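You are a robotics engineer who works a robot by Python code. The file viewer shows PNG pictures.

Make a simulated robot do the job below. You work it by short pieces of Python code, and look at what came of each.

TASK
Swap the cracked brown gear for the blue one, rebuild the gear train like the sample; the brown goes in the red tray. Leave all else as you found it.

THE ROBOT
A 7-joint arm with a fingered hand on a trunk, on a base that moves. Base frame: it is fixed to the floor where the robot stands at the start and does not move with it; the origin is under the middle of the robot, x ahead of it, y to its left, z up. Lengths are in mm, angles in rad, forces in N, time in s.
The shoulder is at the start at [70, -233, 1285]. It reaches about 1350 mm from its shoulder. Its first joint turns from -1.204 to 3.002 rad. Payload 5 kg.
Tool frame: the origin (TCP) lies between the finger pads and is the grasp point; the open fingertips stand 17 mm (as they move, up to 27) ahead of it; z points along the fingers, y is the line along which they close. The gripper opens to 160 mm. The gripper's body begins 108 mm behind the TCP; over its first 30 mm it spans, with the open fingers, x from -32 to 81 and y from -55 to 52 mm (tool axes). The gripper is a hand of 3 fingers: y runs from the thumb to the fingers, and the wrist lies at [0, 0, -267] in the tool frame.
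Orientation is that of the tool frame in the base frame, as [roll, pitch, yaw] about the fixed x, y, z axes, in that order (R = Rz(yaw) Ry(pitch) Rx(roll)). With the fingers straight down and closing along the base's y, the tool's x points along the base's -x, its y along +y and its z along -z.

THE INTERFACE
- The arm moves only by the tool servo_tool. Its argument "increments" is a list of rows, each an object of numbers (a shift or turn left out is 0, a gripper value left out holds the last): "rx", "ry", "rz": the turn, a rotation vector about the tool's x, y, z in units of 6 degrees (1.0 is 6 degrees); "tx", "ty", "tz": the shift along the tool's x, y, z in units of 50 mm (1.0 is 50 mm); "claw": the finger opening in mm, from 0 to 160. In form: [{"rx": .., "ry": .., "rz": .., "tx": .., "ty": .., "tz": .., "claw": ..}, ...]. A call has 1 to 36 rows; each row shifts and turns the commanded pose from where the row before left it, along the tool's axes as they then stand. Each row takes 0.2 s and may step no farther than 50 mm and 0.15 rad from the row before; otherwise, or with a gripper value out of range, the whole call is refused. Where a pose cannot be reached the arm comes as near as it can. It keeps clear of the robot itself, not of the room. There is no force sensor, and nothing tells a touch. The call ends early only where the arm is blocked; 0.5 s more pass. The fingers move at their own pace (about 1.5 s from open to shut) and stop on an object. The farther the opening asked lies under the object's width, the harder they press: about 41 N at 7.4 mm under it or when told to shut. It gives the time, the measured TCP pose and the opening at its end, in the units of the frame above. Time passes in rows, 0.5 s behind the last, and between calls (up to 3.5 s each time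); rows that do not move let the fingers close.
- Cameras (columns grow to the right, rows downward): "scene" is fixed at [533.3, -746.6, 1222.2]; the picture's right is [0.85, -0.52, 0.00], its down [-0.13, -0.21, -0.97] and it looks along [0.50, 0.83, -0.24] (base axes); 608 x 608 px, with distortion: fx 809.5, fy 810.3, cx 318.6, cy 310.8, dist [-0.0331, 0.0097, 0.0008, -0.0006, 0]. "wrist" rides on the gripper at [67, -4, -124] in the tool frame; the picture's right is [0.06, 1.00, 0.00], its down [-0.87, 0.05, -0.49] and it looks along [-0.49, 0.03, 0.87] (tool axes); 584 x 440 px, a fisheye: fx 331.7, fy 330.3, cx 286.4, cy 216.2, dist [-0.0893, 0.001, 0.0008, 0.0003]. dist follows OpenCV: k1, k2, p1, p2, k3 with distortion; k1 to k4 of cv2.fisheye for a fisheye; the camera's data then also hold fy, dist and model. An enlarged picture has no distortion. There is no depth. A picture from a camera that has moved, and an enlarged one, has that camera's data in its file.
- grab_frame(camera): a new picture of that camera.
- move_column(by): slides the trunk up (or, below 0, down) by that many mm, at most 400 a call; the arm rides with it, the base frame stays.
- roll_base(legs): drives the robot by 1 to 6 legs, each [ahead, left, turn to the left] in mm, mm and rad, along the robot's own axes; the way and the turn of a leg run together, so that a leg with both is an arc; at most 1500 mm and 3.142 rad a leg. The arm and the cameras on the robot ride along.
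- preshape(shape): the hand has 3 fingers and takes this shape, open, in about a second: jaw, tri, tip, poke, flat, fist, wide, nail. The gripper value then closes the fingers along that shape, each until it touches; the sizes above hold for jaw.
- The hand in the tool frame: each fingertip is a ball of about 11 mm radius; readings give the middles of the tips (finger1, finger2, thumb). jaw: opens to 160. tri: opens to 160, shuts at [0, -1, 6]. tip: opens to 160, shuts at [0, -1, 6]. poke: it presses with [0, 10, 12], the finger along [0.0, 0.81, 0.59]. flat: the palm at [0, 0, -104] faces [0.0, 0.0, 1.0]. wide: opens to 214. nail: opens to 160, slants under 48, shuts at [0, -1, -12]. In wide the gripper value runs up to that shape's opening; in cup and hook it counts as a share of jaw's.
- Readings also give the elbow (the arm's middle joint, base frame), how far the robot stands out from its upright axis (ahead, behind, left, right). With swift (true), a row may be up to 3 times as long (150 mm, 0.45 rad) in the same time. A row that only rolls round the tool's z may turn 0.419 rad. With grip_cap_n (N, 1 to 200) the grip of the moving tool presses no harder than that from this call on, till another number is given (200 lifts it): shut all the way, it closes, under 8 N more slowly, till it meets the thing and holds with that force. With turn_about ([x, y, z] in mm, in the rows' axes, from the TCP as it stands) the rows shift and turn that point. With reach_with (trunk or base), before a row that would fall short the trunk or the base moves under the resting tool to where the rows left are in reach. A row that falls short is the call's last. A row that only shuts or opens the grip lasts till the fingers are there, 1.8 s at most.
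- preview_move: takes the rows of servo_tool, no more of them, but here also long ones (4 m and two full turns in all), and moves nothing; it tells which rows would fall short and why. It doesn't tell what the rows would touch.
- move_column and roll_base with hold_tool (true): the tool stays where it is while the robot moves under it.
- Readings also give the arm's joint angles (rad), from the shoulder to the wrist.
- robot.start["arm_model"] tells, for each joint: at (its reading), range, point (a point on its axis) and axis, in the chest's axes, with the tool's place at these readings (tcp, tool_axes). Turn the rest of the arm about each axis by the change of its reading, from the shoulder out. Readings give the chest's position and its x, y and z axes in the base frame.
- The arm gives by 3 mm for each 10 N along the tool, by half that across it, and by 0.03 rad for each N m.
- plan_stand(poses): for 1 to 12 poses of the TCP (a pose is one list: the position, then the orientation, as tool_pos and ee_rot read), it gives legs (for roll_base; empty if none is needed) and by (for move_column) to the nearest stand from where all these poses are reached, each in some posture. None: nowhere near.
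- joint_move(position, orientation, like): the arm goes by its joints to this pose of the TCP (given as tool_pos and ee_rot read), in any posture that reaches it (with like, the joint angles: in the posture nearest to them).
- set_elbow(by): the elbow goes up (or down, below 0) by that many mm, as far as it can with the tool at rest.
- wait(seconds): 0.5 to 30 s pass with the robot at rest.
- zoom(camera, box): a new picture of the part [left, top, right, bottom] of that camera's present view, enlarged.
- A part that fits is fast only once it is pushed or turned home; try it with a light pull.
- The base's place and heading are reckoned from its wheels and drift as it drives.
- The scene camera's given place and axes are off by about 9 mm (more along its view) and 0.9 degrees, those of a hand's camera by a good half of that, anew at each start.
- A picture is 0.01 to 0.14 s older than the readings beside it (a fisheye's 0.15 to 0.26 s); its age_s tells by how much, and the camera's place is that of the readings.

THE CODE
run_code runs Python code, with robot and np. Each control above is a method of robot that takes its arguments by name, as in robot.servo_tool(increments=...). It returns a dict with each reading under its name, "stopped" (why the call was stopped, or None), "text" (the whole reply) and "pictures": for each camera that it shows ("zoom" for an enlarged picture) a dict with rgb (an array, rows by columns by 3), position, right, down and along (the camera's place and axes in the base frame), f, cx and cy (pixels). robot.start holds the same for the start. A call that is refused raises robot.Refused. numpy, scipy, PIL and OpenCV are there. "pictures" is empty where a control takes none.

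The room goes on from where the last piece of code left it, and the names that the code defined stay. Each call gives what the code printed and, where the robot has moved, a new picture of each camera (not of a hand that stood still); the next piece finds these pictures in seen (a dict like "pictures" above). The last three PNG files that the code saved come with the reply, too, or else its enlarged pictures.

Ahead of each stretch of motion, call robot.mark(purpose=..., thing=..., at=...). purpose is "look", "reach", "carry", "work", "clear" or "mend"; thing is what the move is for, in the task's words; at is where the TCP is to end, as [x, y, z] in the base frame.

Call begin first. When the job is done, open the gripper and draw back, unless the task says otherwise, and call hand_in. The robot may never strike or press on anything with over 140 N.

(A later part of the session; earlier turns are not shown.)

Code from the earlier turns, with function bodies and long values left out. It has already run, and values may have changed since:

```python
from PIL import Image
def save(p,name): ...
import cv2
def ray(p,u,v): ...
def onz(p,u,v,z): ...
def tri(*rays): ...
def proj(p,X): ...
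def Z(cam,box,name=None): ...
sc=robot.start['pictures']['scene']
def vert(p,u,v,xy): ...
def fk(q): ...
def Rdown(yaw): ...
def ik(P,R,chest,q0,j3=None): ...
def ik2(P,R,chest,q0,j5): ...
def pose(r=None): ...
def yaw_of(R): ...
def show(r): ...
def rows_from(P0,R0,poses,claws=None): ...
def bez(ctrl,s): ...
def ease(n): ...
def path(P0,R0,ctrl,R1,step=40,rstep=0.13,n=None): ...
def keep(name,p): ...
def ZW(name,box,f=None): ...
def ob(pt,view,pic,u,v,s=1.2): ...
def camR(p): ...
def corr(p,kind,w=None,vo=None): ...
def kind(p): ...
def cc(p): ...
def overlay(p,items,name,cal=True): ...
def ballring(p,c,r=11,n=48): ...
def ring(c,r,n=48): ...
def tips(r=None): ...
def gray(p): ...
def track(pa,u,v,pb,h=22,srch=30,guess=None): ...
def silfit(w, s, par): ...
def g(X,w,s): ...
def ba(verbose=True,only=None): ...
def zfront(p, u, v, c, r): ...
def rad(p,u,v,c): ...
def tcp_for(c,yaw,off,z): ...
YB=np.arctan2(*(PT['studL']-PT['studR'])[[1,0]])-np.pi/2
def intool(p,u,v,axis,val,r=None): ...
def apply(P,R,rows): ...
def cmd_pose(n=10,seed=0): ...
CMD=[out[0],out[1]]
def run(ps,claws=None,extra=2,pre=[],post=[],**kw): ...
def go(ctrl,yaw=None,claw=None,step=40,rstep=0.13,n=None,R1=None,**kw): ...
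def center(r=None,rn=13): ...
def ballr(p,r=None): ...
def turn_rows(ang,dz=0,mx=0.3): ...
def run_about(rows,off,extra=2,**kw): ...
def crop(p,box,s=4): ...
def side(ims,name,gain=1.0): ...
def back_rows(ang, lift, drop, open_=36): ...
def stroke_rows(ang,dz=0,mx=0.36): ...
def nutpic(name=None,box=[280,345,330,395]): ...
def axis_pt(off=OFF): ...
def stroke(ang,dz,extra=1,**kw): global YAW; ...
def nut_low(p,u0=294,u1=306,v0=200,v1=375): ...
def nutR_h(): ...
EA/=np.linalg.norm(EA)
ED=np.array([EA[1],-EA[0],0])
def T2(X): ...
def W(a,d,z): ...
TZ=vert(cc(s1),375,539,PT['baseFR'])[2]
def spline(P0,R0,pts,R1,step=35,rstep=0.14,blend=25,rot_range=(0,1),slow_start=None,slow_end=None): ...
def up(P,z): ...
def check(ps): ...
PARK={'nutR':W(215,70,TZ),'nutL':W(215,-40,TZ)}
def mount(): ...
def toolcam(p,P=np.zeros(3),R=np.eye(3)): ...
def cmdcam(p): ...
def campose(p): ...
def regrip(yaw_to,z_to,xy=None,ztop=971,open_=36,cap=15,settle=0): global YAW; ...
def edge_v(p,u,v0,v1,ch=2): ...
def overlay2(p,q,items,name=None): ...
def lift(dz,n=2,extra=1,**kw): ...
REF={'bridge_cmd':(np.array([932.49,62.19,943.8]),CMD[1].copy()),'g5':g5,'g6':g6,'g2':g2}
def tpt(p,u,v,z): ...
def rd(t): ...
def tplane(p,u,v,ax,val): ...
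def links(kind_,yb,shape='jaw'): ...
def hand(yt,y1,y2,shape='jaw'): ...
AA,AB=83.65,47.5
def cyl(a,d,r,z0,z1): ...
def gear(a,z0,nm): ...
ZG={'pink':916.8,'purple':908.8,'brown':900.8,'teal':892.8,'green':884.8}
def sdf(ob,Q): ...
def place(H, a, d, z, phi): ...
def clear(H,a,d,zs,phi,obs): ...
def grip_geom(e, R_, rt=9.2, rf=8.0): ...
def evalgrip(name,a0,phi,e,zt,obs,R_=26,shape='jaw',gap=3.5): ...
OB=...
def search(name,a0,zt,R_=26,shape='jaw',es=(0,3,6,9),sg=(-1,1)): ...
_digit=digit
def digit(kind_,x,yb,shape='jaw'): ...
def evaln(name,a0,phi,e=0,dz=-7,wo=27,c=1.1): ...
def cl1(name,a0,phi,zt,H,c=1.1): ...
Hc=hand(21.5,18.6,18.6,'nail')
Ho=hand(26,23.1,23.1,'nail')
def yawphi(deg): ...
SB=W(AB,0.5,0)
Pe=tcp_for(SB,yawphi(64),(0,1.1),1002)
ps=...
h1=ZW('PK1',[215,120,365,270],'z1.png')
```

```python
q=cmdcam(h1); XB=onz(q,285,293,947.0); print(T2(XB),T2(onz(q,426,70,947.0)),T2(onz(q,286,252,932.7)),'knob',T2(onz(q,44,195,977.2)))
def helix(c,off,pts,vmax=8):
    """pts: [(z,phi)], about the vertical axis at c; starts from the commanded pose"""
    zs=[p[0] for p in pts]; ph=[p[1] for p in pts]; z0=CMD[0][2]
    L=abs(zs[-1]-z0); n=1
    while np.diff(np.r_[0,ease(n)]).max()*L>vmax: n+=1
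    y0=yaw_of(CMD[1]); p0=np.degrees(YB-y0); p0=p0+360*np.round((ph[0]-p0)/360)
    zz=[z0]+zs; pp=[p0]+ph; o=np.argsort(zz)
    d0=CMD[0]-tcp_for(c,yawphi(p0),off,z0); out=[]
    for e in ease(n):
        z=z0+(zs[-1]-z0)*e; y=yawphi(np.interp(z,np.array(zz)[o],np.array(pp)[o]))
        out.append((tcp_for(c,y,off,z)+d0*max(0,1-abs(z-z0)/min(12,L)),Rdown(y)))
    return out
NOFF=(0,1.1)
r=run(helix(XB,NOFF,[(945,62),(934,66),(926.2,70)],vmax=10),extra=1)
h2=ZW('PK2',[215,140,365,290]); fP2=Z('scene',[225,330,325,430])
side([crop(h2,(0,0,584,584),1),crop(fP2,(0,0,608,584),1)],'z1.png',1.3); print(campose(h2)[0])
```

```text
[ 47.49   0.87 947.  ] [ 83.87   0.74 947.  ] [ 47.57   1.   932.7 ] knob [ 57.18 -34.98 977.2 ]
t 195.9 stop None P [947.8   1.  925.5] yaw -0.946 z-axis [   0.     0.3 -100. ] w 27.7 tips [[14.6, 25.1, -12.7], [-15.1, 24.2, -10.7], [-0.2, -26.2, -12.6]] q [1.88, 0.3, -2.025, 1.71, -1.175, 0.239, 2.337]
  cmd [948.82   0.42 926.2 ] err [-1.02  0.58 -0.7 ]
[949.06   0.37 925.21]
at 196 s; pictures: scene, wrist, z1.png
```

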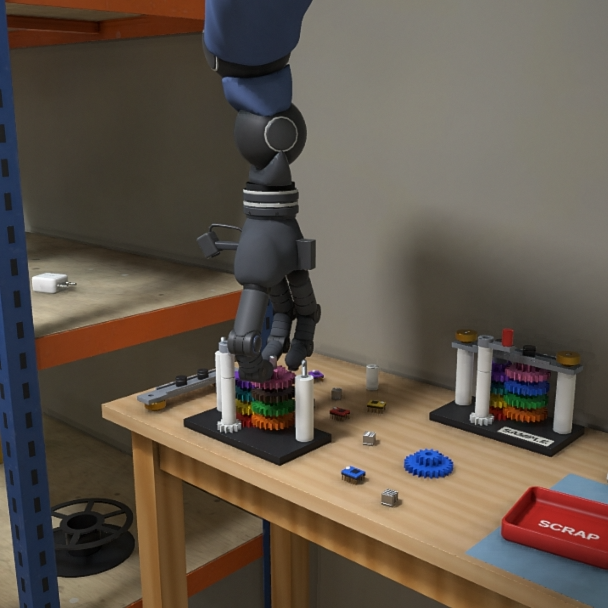

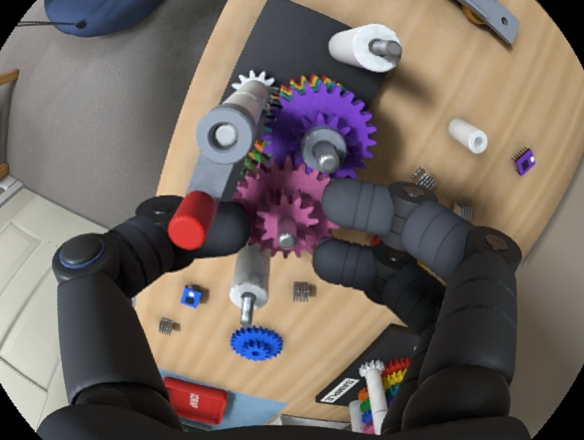

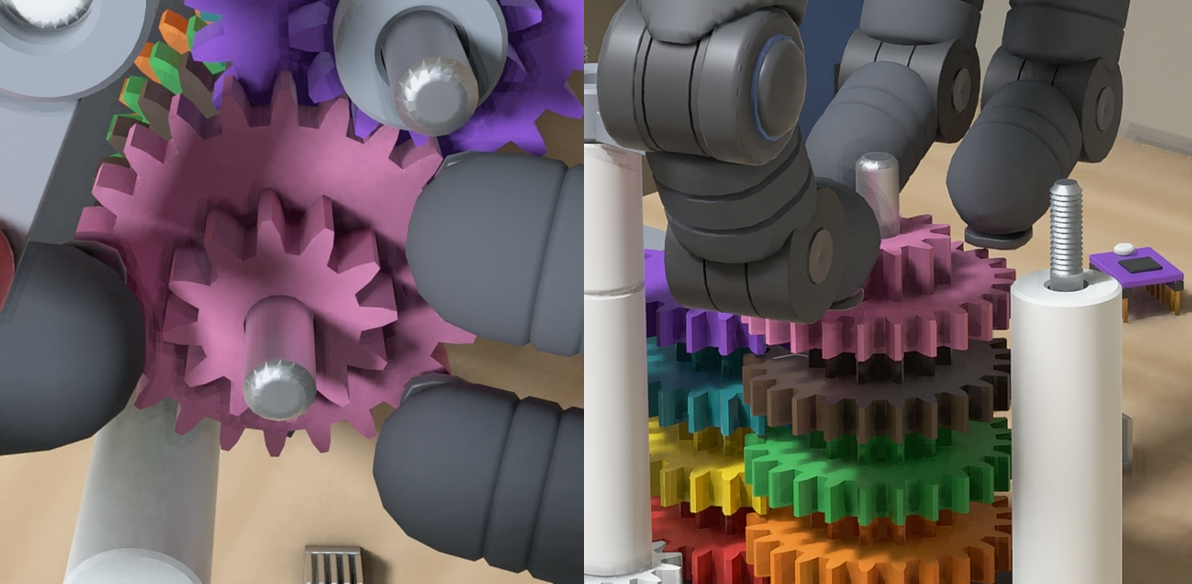

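```python
r=run([],pre=[{'claw':0}],extra=4,grip_cap_n=7)
h3=ZW('PK3',[215,140,365,290]); fP3=Z('scene',[225,330,325,430])
robot.mark(purpose='carry',thing='pink gear',at=[float(CMD[0][0]),float(CMD[0][1]),934])
r=run(helix(XB,NOFF,[(934.2,67)],vmax=3),extra=1)
h4=ZW('PK4',[215,140,365,290]); fP4=Z('scene',[225,330,325,430])
side([crop(q,(0,0,584,584),1) for q in (h3,h4)],'z1.png',1.3); side([crop(q,(0,0,608,500),1) for q in (fP3,fP4)],'z2.png',1.3)
```

```text
t 198.6 stop None P [948.5   0.8 927.6] yaw -0.945 z-axis [  -0.     0.3 -100. ] w 11.3 tips [[15.3, 14.0, -12.4], [-14.9, 14.7, -11.5], [0.7, -18.4, -14.2]] q [1.881, 0.3, -2.025, 1.709, -1.176, 0.241, 2.335]
  cmd [948.82   0.42 926.2 ] err [-0.32  0.38  1.4 ]
t 200.5 stop None P [949.    1.5 933.2] yaw -0.897 z-axis [  -0.     0.5 -100. ] w 0.0 tips [[15.0, 8.5, -12.7], [-15.4, 7.2, -11.2], [0.1, -13.2, -13.0]] q [1.89, 0.302, -2.023, 1.71, -1.176, 0.251, 2.286]
  cmd [948.86   0.37 934.2 ] err [ 0.14  1.13 -1.  ]
at 200 s; pictures: scene, wrist, z1.png, z2.png
```

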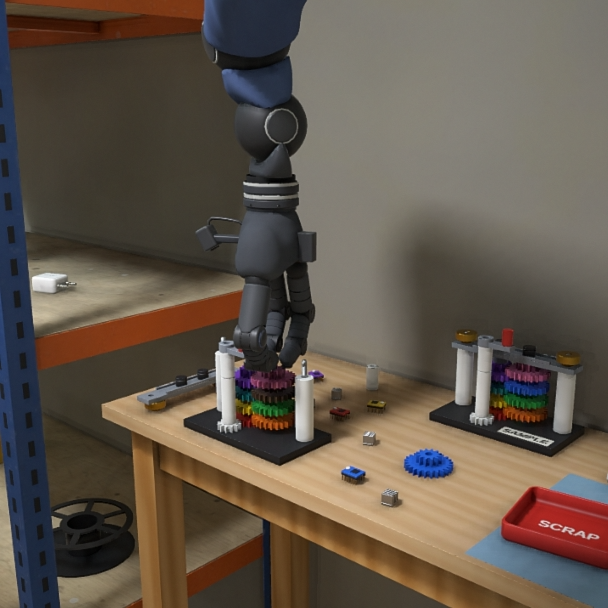

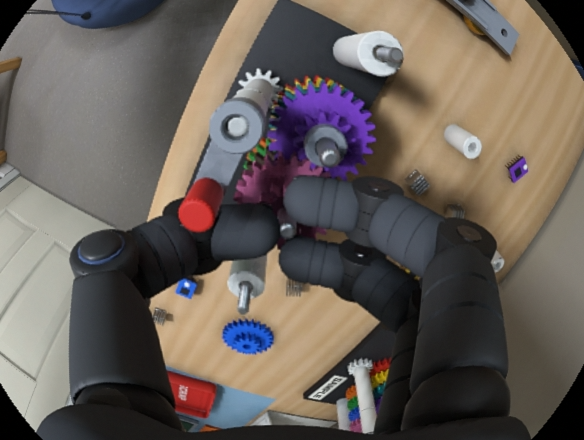

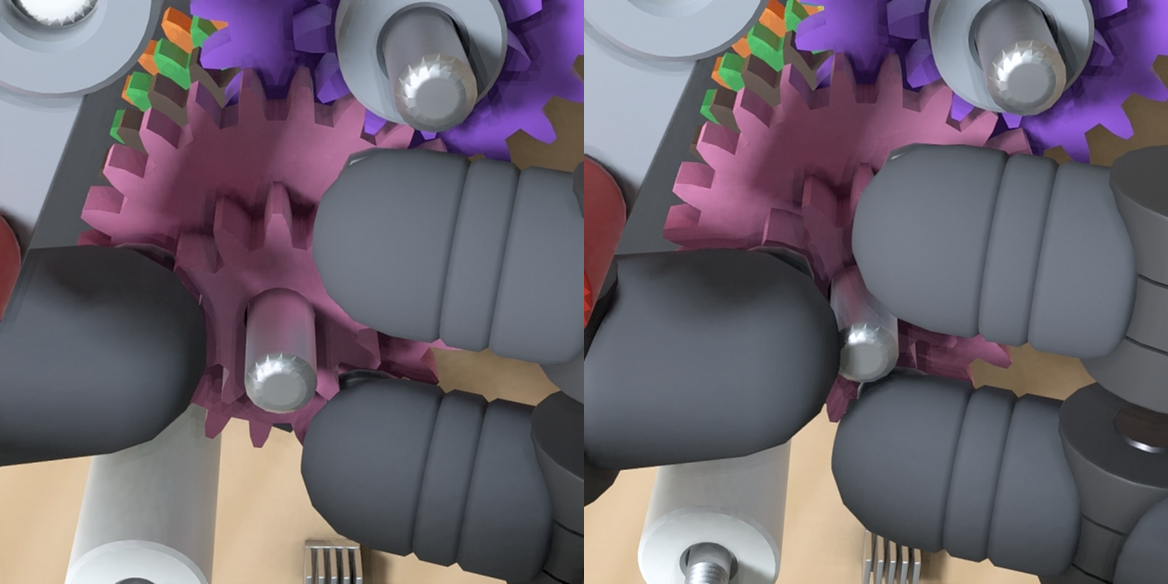

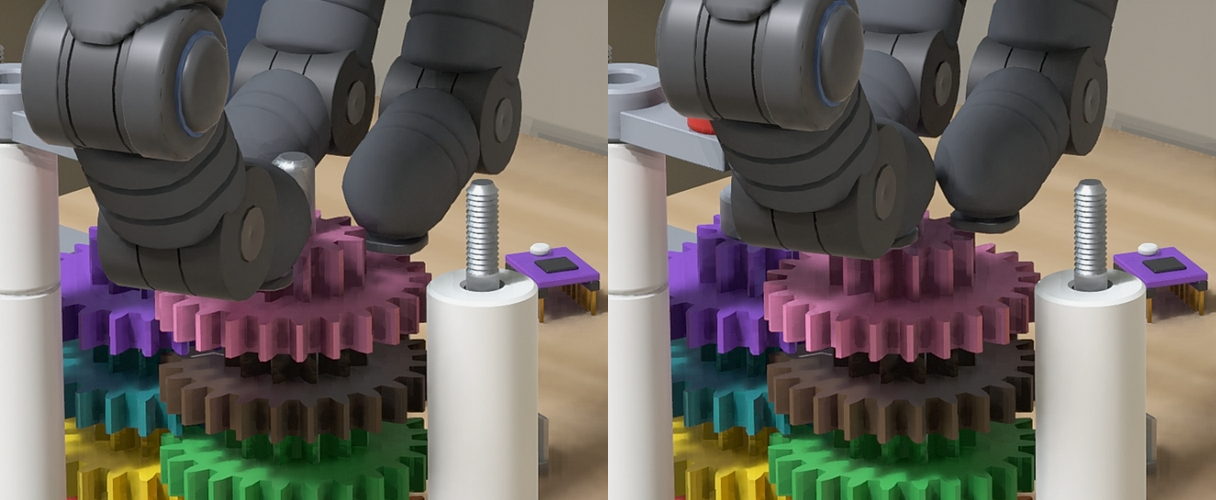

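```python
feats={'shB':((280,392),947),'shA':((436,100),947),'hub':((50,10),963),'hs':((335,558),864),'green':((140,85),891),'post':((130,556),934)}
A_=[];b_=[]
for k,((u,v),z) in feats.items():
    u2,v2,m=track(h2,u,v,h3,h=20,srch=20); print(k,round(u2-u,2),round(v2-v,2),round(m,2))
    if m>0.8:
        X=onz(toolcam(h2),u,v,925.4-z); p0=proj(toolcam(h2),X)[0]
        J=np.array([(proj(toolcam(h2),X-d)[0]-p0) for d in np.eye(3)]).T; A_+=list(J); b_+=[u2-u,v2-v]
print('hand moved (tool axes)',np.linalg.lstsq(np.array(A_),np.array(b_),rcond=None)[0])
r3=rd(198.6); P,R=pose(r3); P=np.array([948.8,0.5,926.8])
def nailpts(r_):
    out=[]
    for i,t in enumerate(r_['fingertips']):
        s=1 if i<2 else -1; tip=7.5 if i<2 else 8.9
        out.append([[t[0]+x,t[1]-s*tip,t[2]+10] for x in np.linspace(-6.5,6.5,8)])
    return out
im=overlay2(fP3,cc(fP3),[ring([XB[0],XB[1],932.7],14)]+[P+np.array(n)@R.T for n in nailpts(r3)])
im2=overlay2(h3,toolcam(h3),[ring([0,1.1,-5.9],14),ring([0,1.1,-2.5],11.5)]+nailpts(r3))
side([im.crop((200,130,500,360)).resize((900,690),Image.BICUBIC),im2.crop((120,140,440,440)).resize((736,690),Image.BICUBIC)],'z1.png',1.5)
```

```text
shB 1.38 -6.99 1.0
shA -0.62 -2.82 1.0
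hub 6.58 -2.68 1.0
hs -12.84 -5.54 0.84
green 3.28 -3.56 0.83
post 4.69 -8.42 0.99
hand moved (tool axes) [ 0.51 -0.07 -2.26]
at 200 s; pictures: z1.png
```

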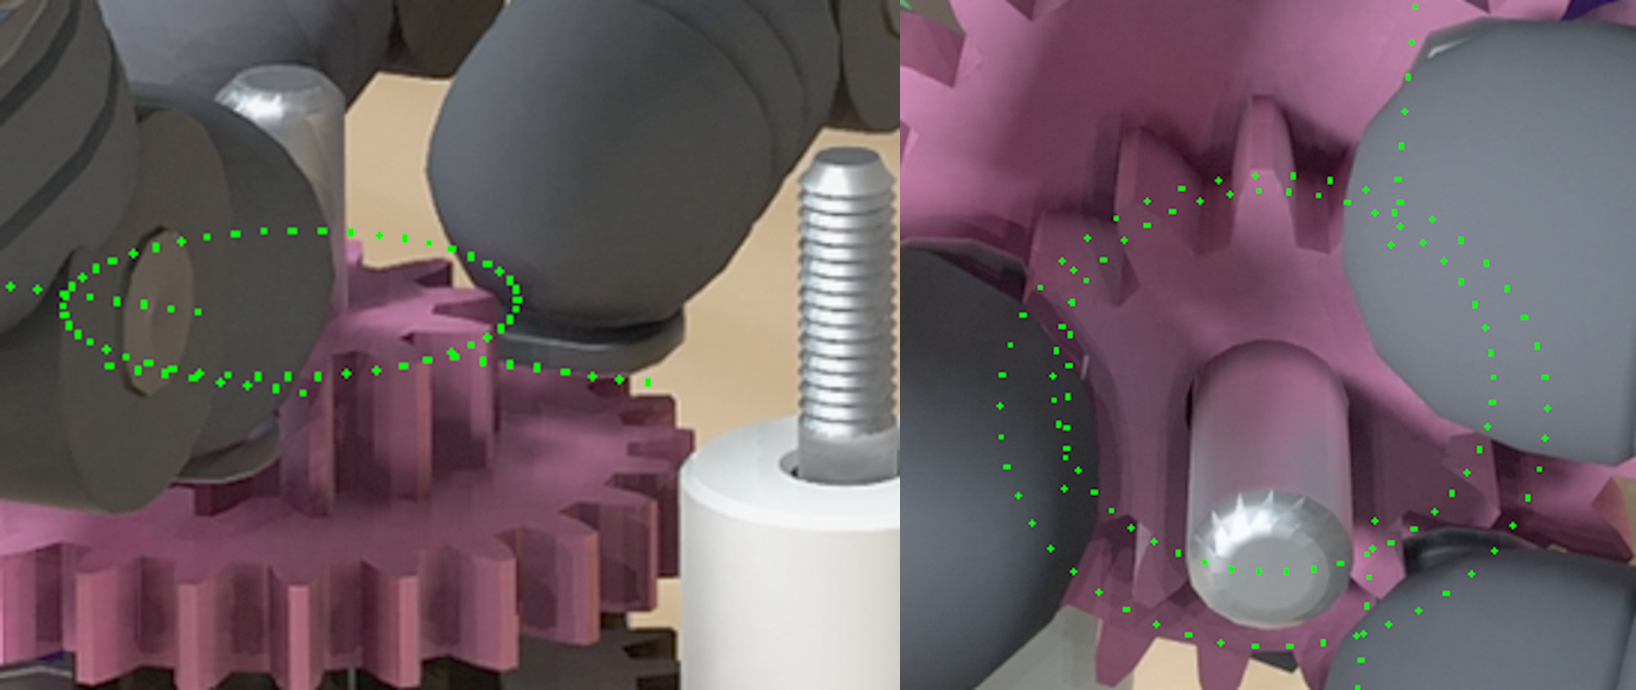

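```python
def clall(name,a0,phi,zt,H,e=0,c=1.1):
    ey=np.array([np.cos(phi),np.sin(phi)]); ex=np.array([np.sin(phi),-np.cos(phi)]); a,d=np.array([a0,0])-c*ey-e*ex
    Q=place(H,a,d,zt,phi); out={k:round(float((sdf(o,Q)-H[:,3]).min()),1) for k,o in OB[name].items()}
    return {k:v for k,v in out.items() if v<3}
Hc=hand(21.5,17.5,17.5,'nail'); Ho=hand(27.5,24,24,'nail')
for ph in (68,72,76,80,84):
    print(ph,[clall('pink',AB,np.radians(ph),921.6,H) for H in (Hc,Ho)])
for ph in (118,121,124,127):
  for e in (0,-1.5):
    print(ph,e,[clall('purple',AA,np.radians(ph),913.6,H,e) for H in (Hc,Ho)])
```

```text
68 [{'purpleP': -1.4, 'ring': -0.6}, {'purpleP': -1.4, 'ring': 1.4}]
72 [{'purpleP': -1.0, 'ring': 0.7}, {'purpleP': -0.2}]
76 [{'arm': 1.8, 'purpleP': -0.4, 'ring': 2.1}, {'purpleP': 1.4}]
80 [{'arm': 1.7, 'purpleP': 0.5}, {}]
84 [{'arm': 0.1, 'purpleP': 1.6}, {}]
118 0 [{'col': -2.9, 'shB': 2.5, 'brownP': -1.4}, {'col': -2.7, 'brownP': -1.4}]
118 -1.5 [{'col': -1.7, 'brownP': -1.4}, {'col': -1.2, 'brownP': -1.4}]
121 0 [{'col': -1.1, 'shB': 1.7, 'brownP': -1.4}, {'col': -1.1, 'shB': 2.1, 'brownP': -1.4}]
121 -1.5 [{'col': 0.2, 'brownP': -1.4}, {'col': 0.4, 'brownP': -1.4}]
124 0 [{'col': 0.4, 'shB': 0.7, 'brownP': -1.4}, {'col': 0.4, 'shB': 0.8, 'brownP': -1.4}]
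124 -1.5 [{'col': 1.9, 'shB': 2.2, 'brownP': -1.4}, {'col': 1.9, 'shB': 2.3, 'brownP': -1.4}]
127 0 [{'col': 1.9, 'shB': -0.5, 'brownP': -1.4}, {'col': 1.9, 'shB': -0.5, 'brownP': -1.4}]
127 -1.5 [{'shB': 1.0, 'brownP': -1.4}, {'shB': 1.0, 'brownP': -1.4}]
at 200 s; pictures: none, as the robot has not moved
```

```python
def topview(p,q,c,z,half=32,s=9):
    n=int(2*half*s); g_=(np.arange(n)-n/2+0.5)/s; A_,D_=np.meshgrid(-g_,-g_)   # picture: left = +along, up = +depth
    X=np.array([c[0],c[1],z])+A_.reshape(-1,1)*EA+D_.reshape(-1,1)*ED
    uv=proj(q,X).astype(np.float32).reshape(n,n,2)
    return Image.fromarray(cv2.remap(np.asarray(p['rgb']).astype('uint8'),uv[...,0],uv[...,1],cv2.INTER_CUBIC))
side([crop(q,(40,230,330,500),2) for q in (fP2,fP3,fP4)],'z1.png',1.6)
side([crop(q,(170,0,584,220),2) for q in (h2,h3)],'z2.png',1.5)
```

```text
at 200 s; pictures: z1.png, z2.png
```

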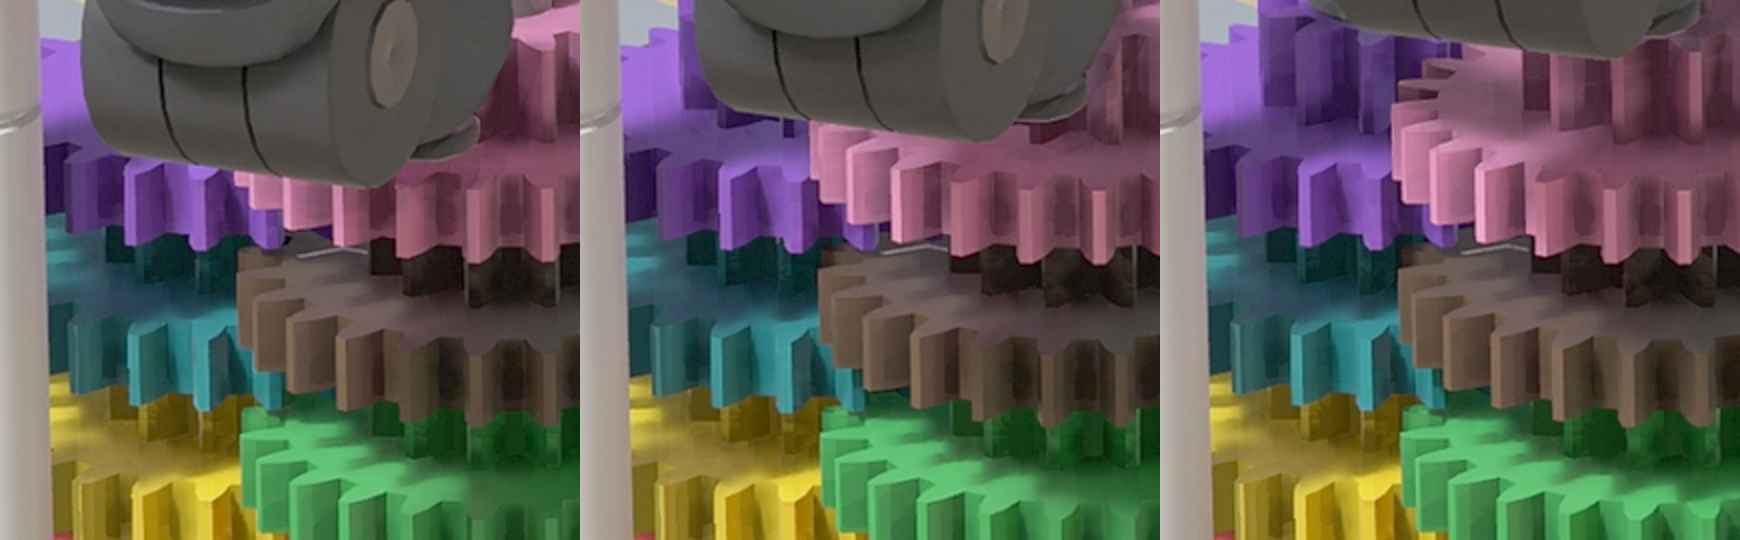

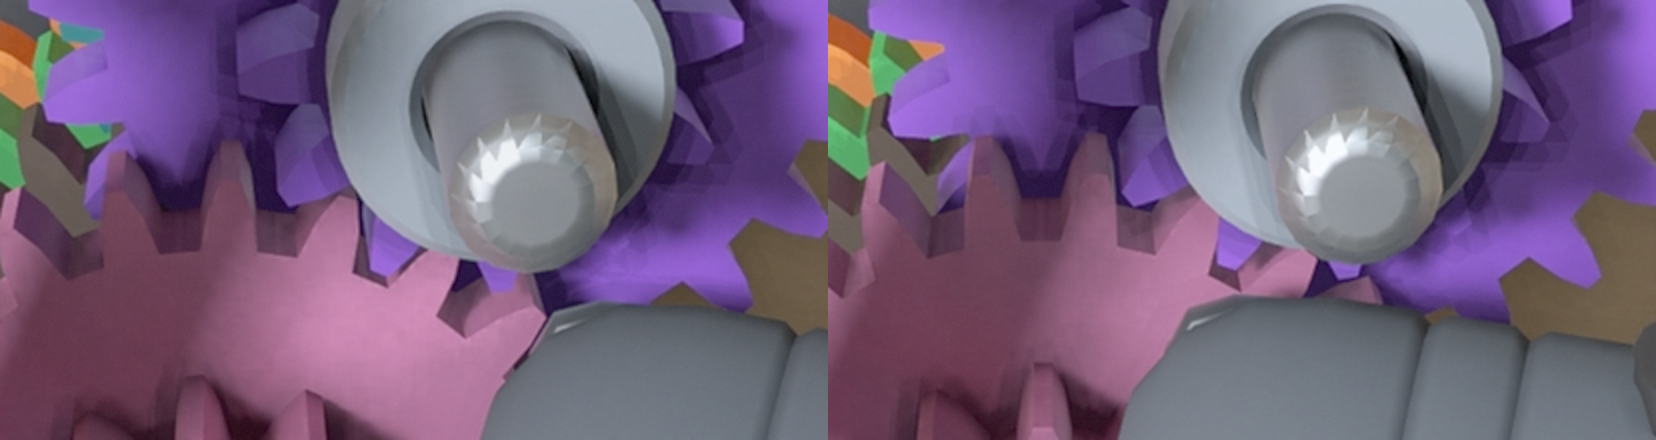

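```python
robot.mark(purpose='mend',thing='pink gear: grip it lower',at=[949,0.4,922])
POFF=(0.6,1.1)
r=run(helix(XB,POFF,[(929,71),(925,75),(922.0,78.5)],vmax=5),pre=[{'claw':28}],extra=1)
h5=ZW('PK5',[215,140,365,290]); fP5=Z('scene',[225,330,325,430])
r=run([],pre=[{'claw':0}],extra=4,grip_cap_n=9)
h6=ZW('PK6',[215,140,365,290]); fP6=Z('scene',[225,330,325,430])
side([crop(q,(0,0,584,584),1) for q in (h5,h6)],'z1.png',1.3); side([crop(q,(0,0,608,500),1) for q in (fP5,fP6)],'z2.png',1.3)
```

```text
t 202.6 stop None P [949.1   0.4 920.4] yaw -1.095 z-axis [  -0.2    0.5 -100. ] w 26.2 tips [[15.8, 24.9, -11.7], [-14.8, 23.4, -11.2], [-0.4, -26.3, -12.8]] q [1.868, 0.305, -2.011, 1.707, -1.187, 0.23, 2.482]
  cmd [949.01   0.02 922.  ] err [ 0.09  0.38 -1.6 ]
t 203.9 stop None P [948.9   0.7 920.5] yaw -1.092 z-axis [  -0.1    0.4 -100. ] w 17.8 tips [[15.3, 17.7, -11.7], [-15.1, 19.7, -12.0], [-0.4, -21.7, -14.8]] q [1.868, 0.305, -2.011, 1.707, -1.187, 0.23, 2.48]
  cmd [949.01   0.02 922.  ] err [-0.11  0.68 -1.5 ]
at 204 s; pictures: scene, wrist, z1.png, z2.png
```

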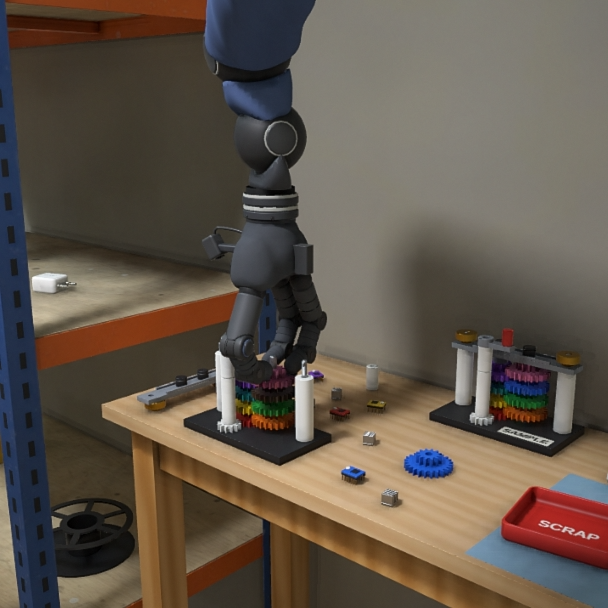

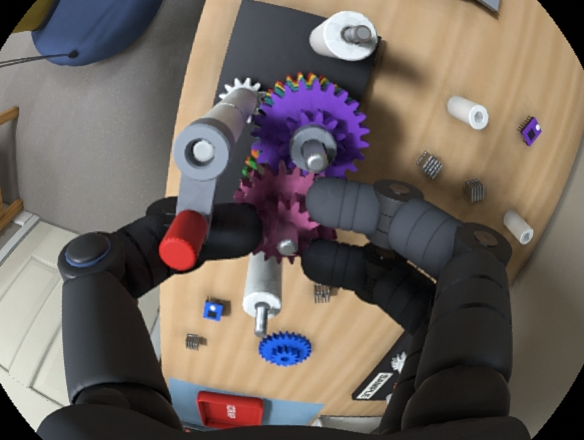

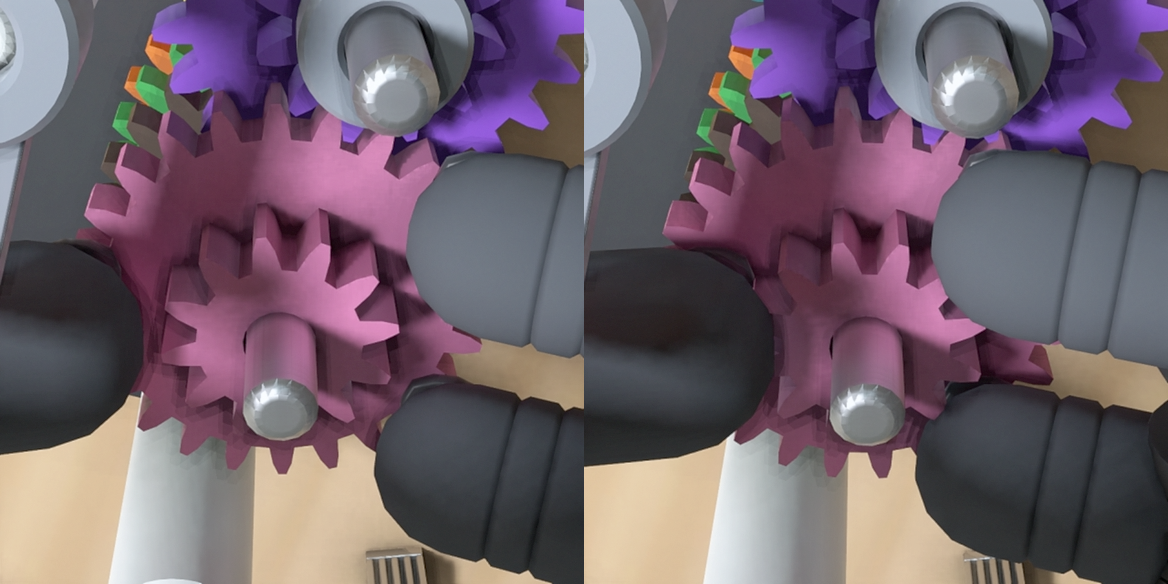

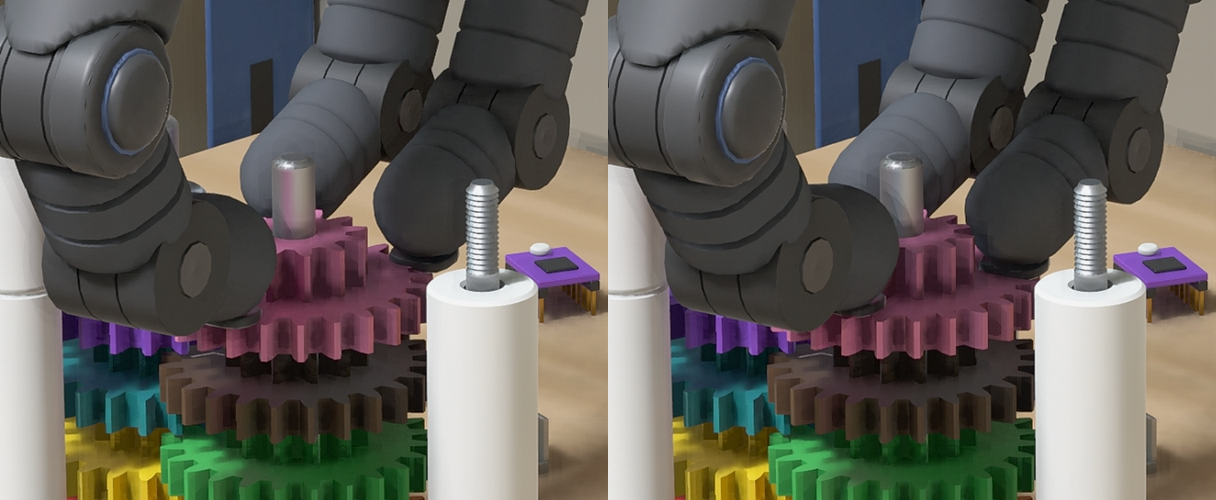

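```python
robot.mark(purpose='carry',thing='pink gear',at=[949,0.4,931])
r=run(helix(XB,POFF,[(924,77),(927,73.5),(931.0,70.5)],vmax=3),extra=1)
h7=ZW('PK7',[215,140,365,290]); fP7=Z('scene',[225,330,325,430])
side([crop(h7,(0,0,584,584),1),crop(fP7,(0,0,608,584),1)],'z1.png',1.3)
```

```text
t 206.2 stop None P [948.4   1.8 930.4] yaw -0.958 z-axis [   0.    -0.1 -100. ] w 14.8 tips [[14.3, 14.8, -13.8], [-14.6, 17.4, -11.6], [0.4, -20.4, -13.5]] q [1.895, 0.295, -2.032, 1.71, -1.173, 0.253, 2.354]
  cmd [949.17  -0.07 931.  ] err [-0.77  1.87 -0.6 ]
at 206 s; pictures: scene, wrist, z1.png
```

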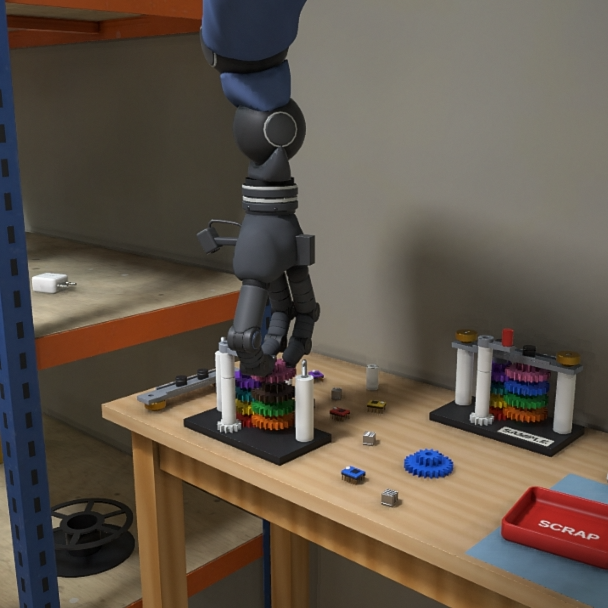

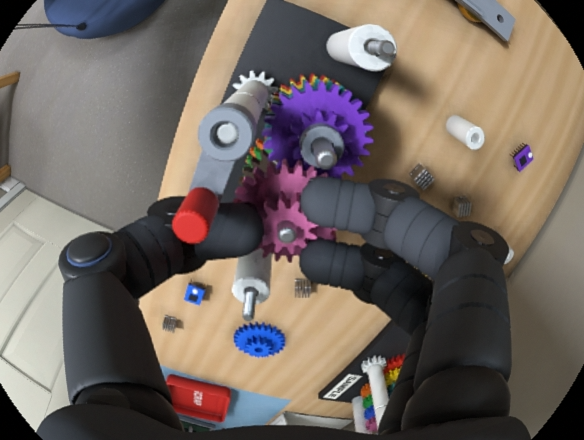

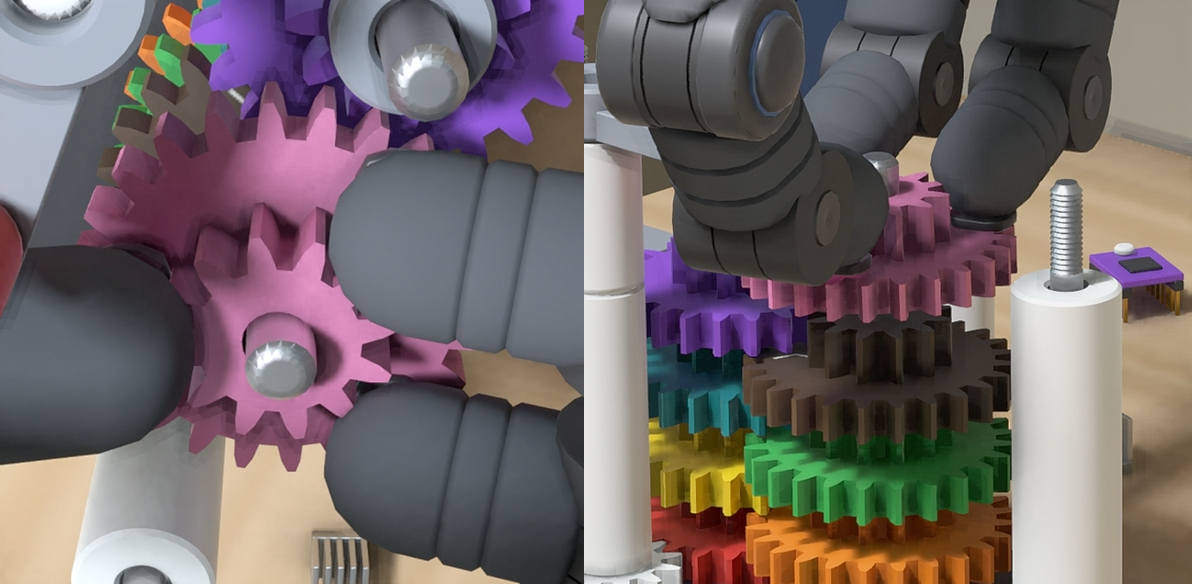

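```python
r=run(helix(XB,POFF,[(934,69),(938,66),(943.0,64)],vmax=4),extra=2)
h8=ZW('PK8',[215,140,365,290]); fP8=Z('scene',[225,320,325,420])
side([crop(h8,(0,0,584,584),1),crop(fP8,(0,0,608,584),1)],'z1.png',1.3)
for u,v in ((262,245),(318,240),(285,415),(235,450),(322,100)):
    print((u,v),np.round(np.array(track(h7,u,v,h8,h=16,srch=14))-[u,v,0],2))
```

```text
t 207.7 stop None P [947.3   0.9 942.1] yaw -0.843 z-axis [  -0.3    0.3 -100. ] w 12.6 tips [[15.6, 15.2, -11.8], [-15.5, 17.4, -12.3], [0.4, -20.4, -13.5]] q [1.915, 0.298, -2.033, 1.716, -1.171, 0.271, 2.241]
  cmd [949.3   -0.12 943.  ] err [-2.    1.02 -0.9 ]
(262, 245) [ 14.   -14.     0.49]
(318, 240) [ 6.99 14.    0.45]
(285, 415) [-7.77 -4.78  0.93]
(235, 450) [14.    2.48  0.5 ]
(322, 100) [-14.  -14.    0.4]
at 208 s; pictures: scene, wrist, z1.png
```

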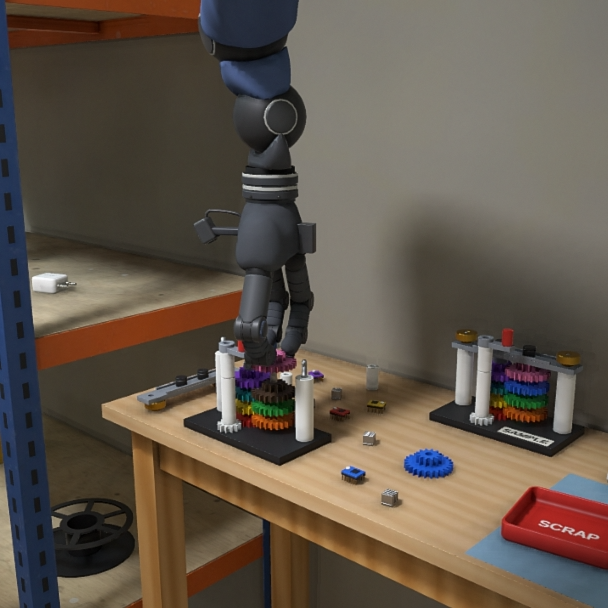

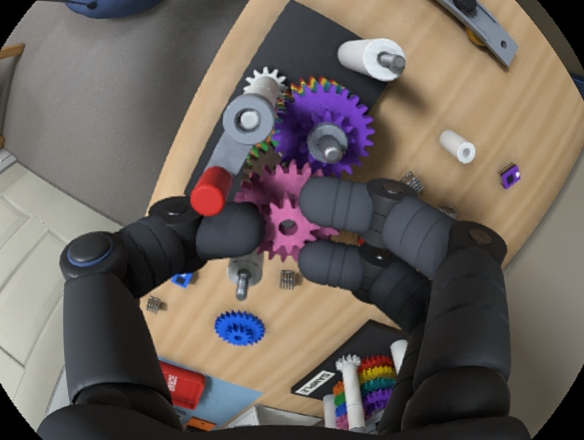

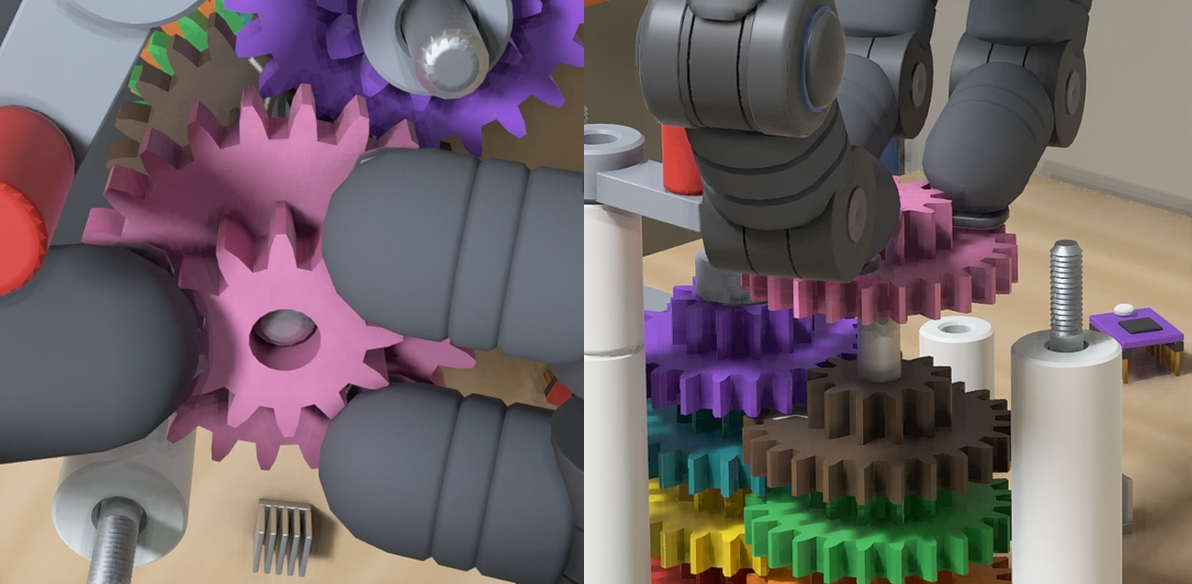

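```python
r=run(helix(XB,POFF,[(958.0,64)],vmax=4),extra=3)
h9=ZW('PK9',[215,140,365,290]); fP9=Z('scene',[225,305,325,405])
side([crop(h9,(0,0,584,584),1),crop(fP9,(0,0,608,584),1)],'z1.png',1.3)
for u,v in ((283,235),(232,245),(285,415),(235,450),(305,105),(290,360)):
    print((u,v),np.round(np.array(track(h8,u,v,h9,h=16,srch=14))-[u,v,0],2))
```

```text
t 209.6 stop None P [949.3   1.3 957. ] yaw -0.845 z-axis [  -0.3    0.3 -100. ] w 12.9 tips [[15.6, 15.2, -11.8], [-15.5, 17.4, -12.3], [0.4, -20.4, -13.5]] q [1.93, 0.3, -2.021, 1.716, -1.187, 0.286, 2.239]
  cmd [949.3   -0.12 958.  ] err [ 0.    1.42 -1.  ]
(283, 235) [ 0.69 -0.63  0.96]
(232, 245) [ 0.8  -0.66  0.86]
(285, 415) [ 0.9  -1.71  0.99]
(235, 450) [ 0.47 -1.54  0.98]
(305, 105) [-0.38 -1.69  0.96]
(290, 360) [ 1.01 -1.62  0.97]
at 210 s; pictures: scene, wrist, z1.png
```

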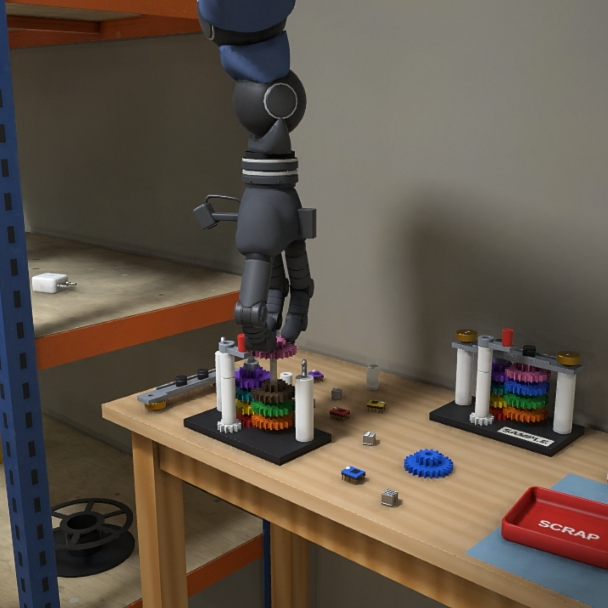

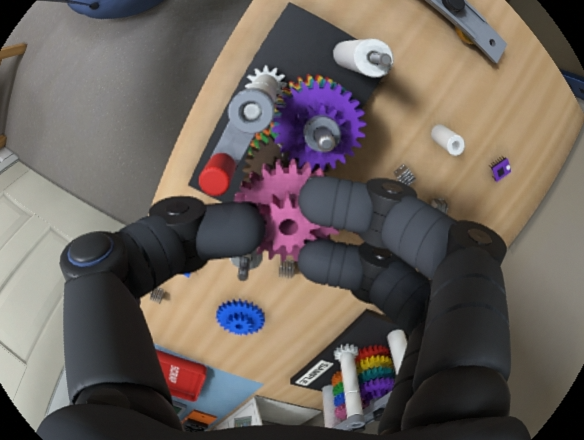

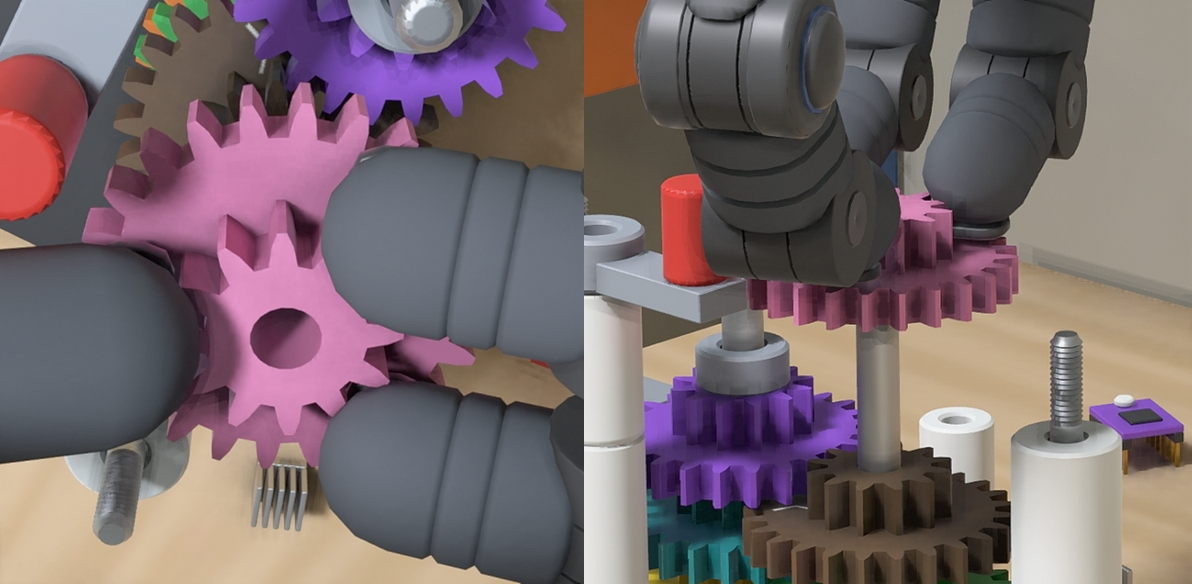

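```python
PARK['pink']=W(-205,20,TZ)
Pe=tcp_for(PARK['pink'],yawphi(68),POFF,861.5)
robot.mark(purpose='carry',thing='pink gear',at=[float(Pe[0]),float(Pe[1]),857])
ps=spline(CMD[0],CMD[1],[up(CMD[0],978),up(Pe,978),Pe],Rdown(yawphi(68)),blend=[14,70],rot_range=(0.25,0.7),step=22,slow_start=(10,5),slow_end=(6,4))
check(ps)
r=run(ps,extra=1)
h10=ZW('PK10',[215,140,365,290]); uv=proj(cc(sc),PARK['pink'])[0]; bxp=[int(uv[0])-50,int(uv[1])-65,int(uv[0])+50,int(uv[1])+35]; fP10=Z('scene',bxp)
side([crop(h10,(0,0,584,584),1),crop(fP10,(0,0,608,584),1)],'z1.png',1.3)
for u,v in ((283,235),(285,415),(305,105),(290,360)):
    print((u,v),np.round(np.array(track(h9,u,v,h10,h=16,srch=14))-[u,v,0],2))
```

```text
21 every row is in reach
t 214.2 stop None P [1036.2 -238.8  860.8] yaw -0.912 z-axis [   0.    0. -100.] w 12.9 tips [[15.6, 15.2, -11.8], [-15.5, 17.4, -12.3], [0.4, -20.4, -13.5]] q [1.855, 0.538, -2.197, 1.552, -1.096, 0.246, 1.911]
  cmd [1037.33 -237.48  861.5 ] err [-1.13 -1.32 -0.7 ]
(283, 235) [0.88 0.2  0.98]
(285, 415) [ 0.44 -0.16  0.8 ]
(305, 105) [0.86 1.18 0.91]
(290, 360) [0.49 0.18 0.99]
at 214 s; pictures: scene, wrist, z1.png
```

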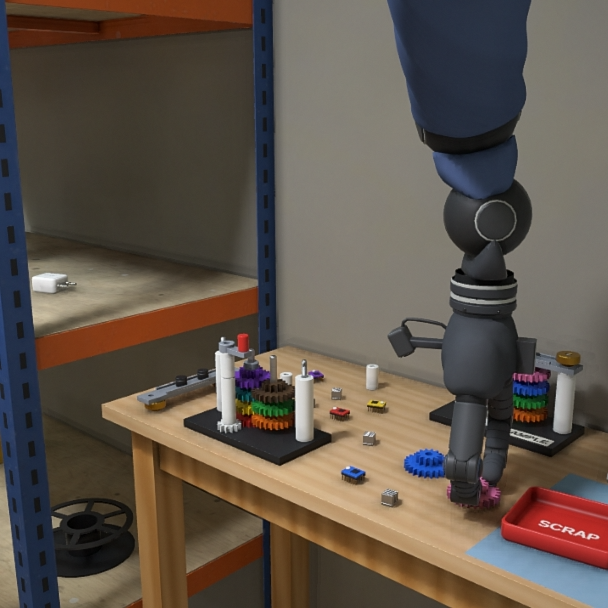

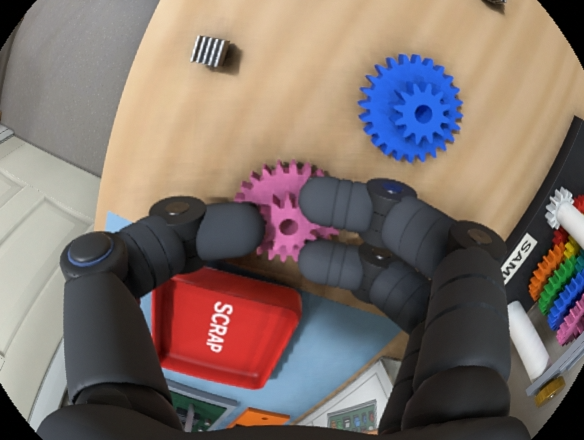

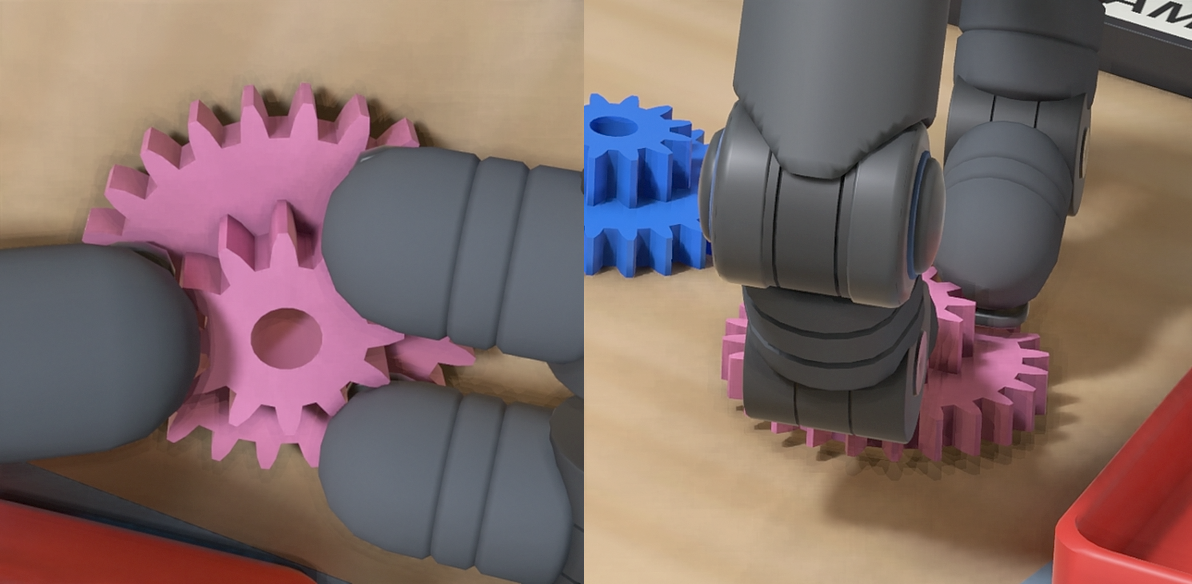

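```python
r=lift(-4.6,2,extra=1)
h11=ZW('PK11',[215,140,365,290]); fP11=Z('scene',bxp)
robot.mark(purpose='clear',thing='pink gear',at=[float(x) for x in CMD[0]])
r=run([],pre=[{'claw':29}],extra=1)
h12=ZW('PK12',[215,140,365,290]); fP12=Z('scene',bxp); REF['pink_park']=(CMD[0].copy(),CMD[1].copy(),h12)
side([crop(q,(0,0,584,584),1) for q in (h11,h12)],'z1.png',1.3); side([crop(q,(100,200,520,520),1) for q in (fP10,fP11,fP12)],'z2.png',1.3)
bl1=ZW('BL1',[350,45,475,170]); tr1=ZW('TR1',[130,240,330,440]); side([crop(q,(0,0,584,584),1) for q in (bl1,tr1)],'z3.png',1.2)
```

```text
t 214.8 stop None P [1035.4 -236.5  858.5] yaw -0.914 z-axis [   0.2    0.2 -100. ] w 13.0 tips [[15.6, 15.2, -11.8], [-15.5, 17.4, -12.3], [0.4, -20.4, -13.5]] q [1.85, 0.538, -2.197, 1.55, -1.094, 0.243, 1.911]
  cmd [1037.33 -237.48  856.9 ] err [-1.93  0.98  1.6 ]
t 216.2 stop None P [1034.8 -237.2  856.5] yaw -0.912 z-axis [  -0.1    0.2 -100. ] w 29.7 tips [[14.5, 24.7, -12.0], [-14.5, 25.2, -12.2], [-0.5, -26.3, -12.2]] q [1.85, 0.538, -2.197, 1.55, -1.094, 0.243, 1.911]
  cmd [1037.33 -237.48  856.9 ] err [-2.53  0.28 -0.4 ]
at 216 s; pictures: scene, wrist, z1.png, z2.png, z3.png
```

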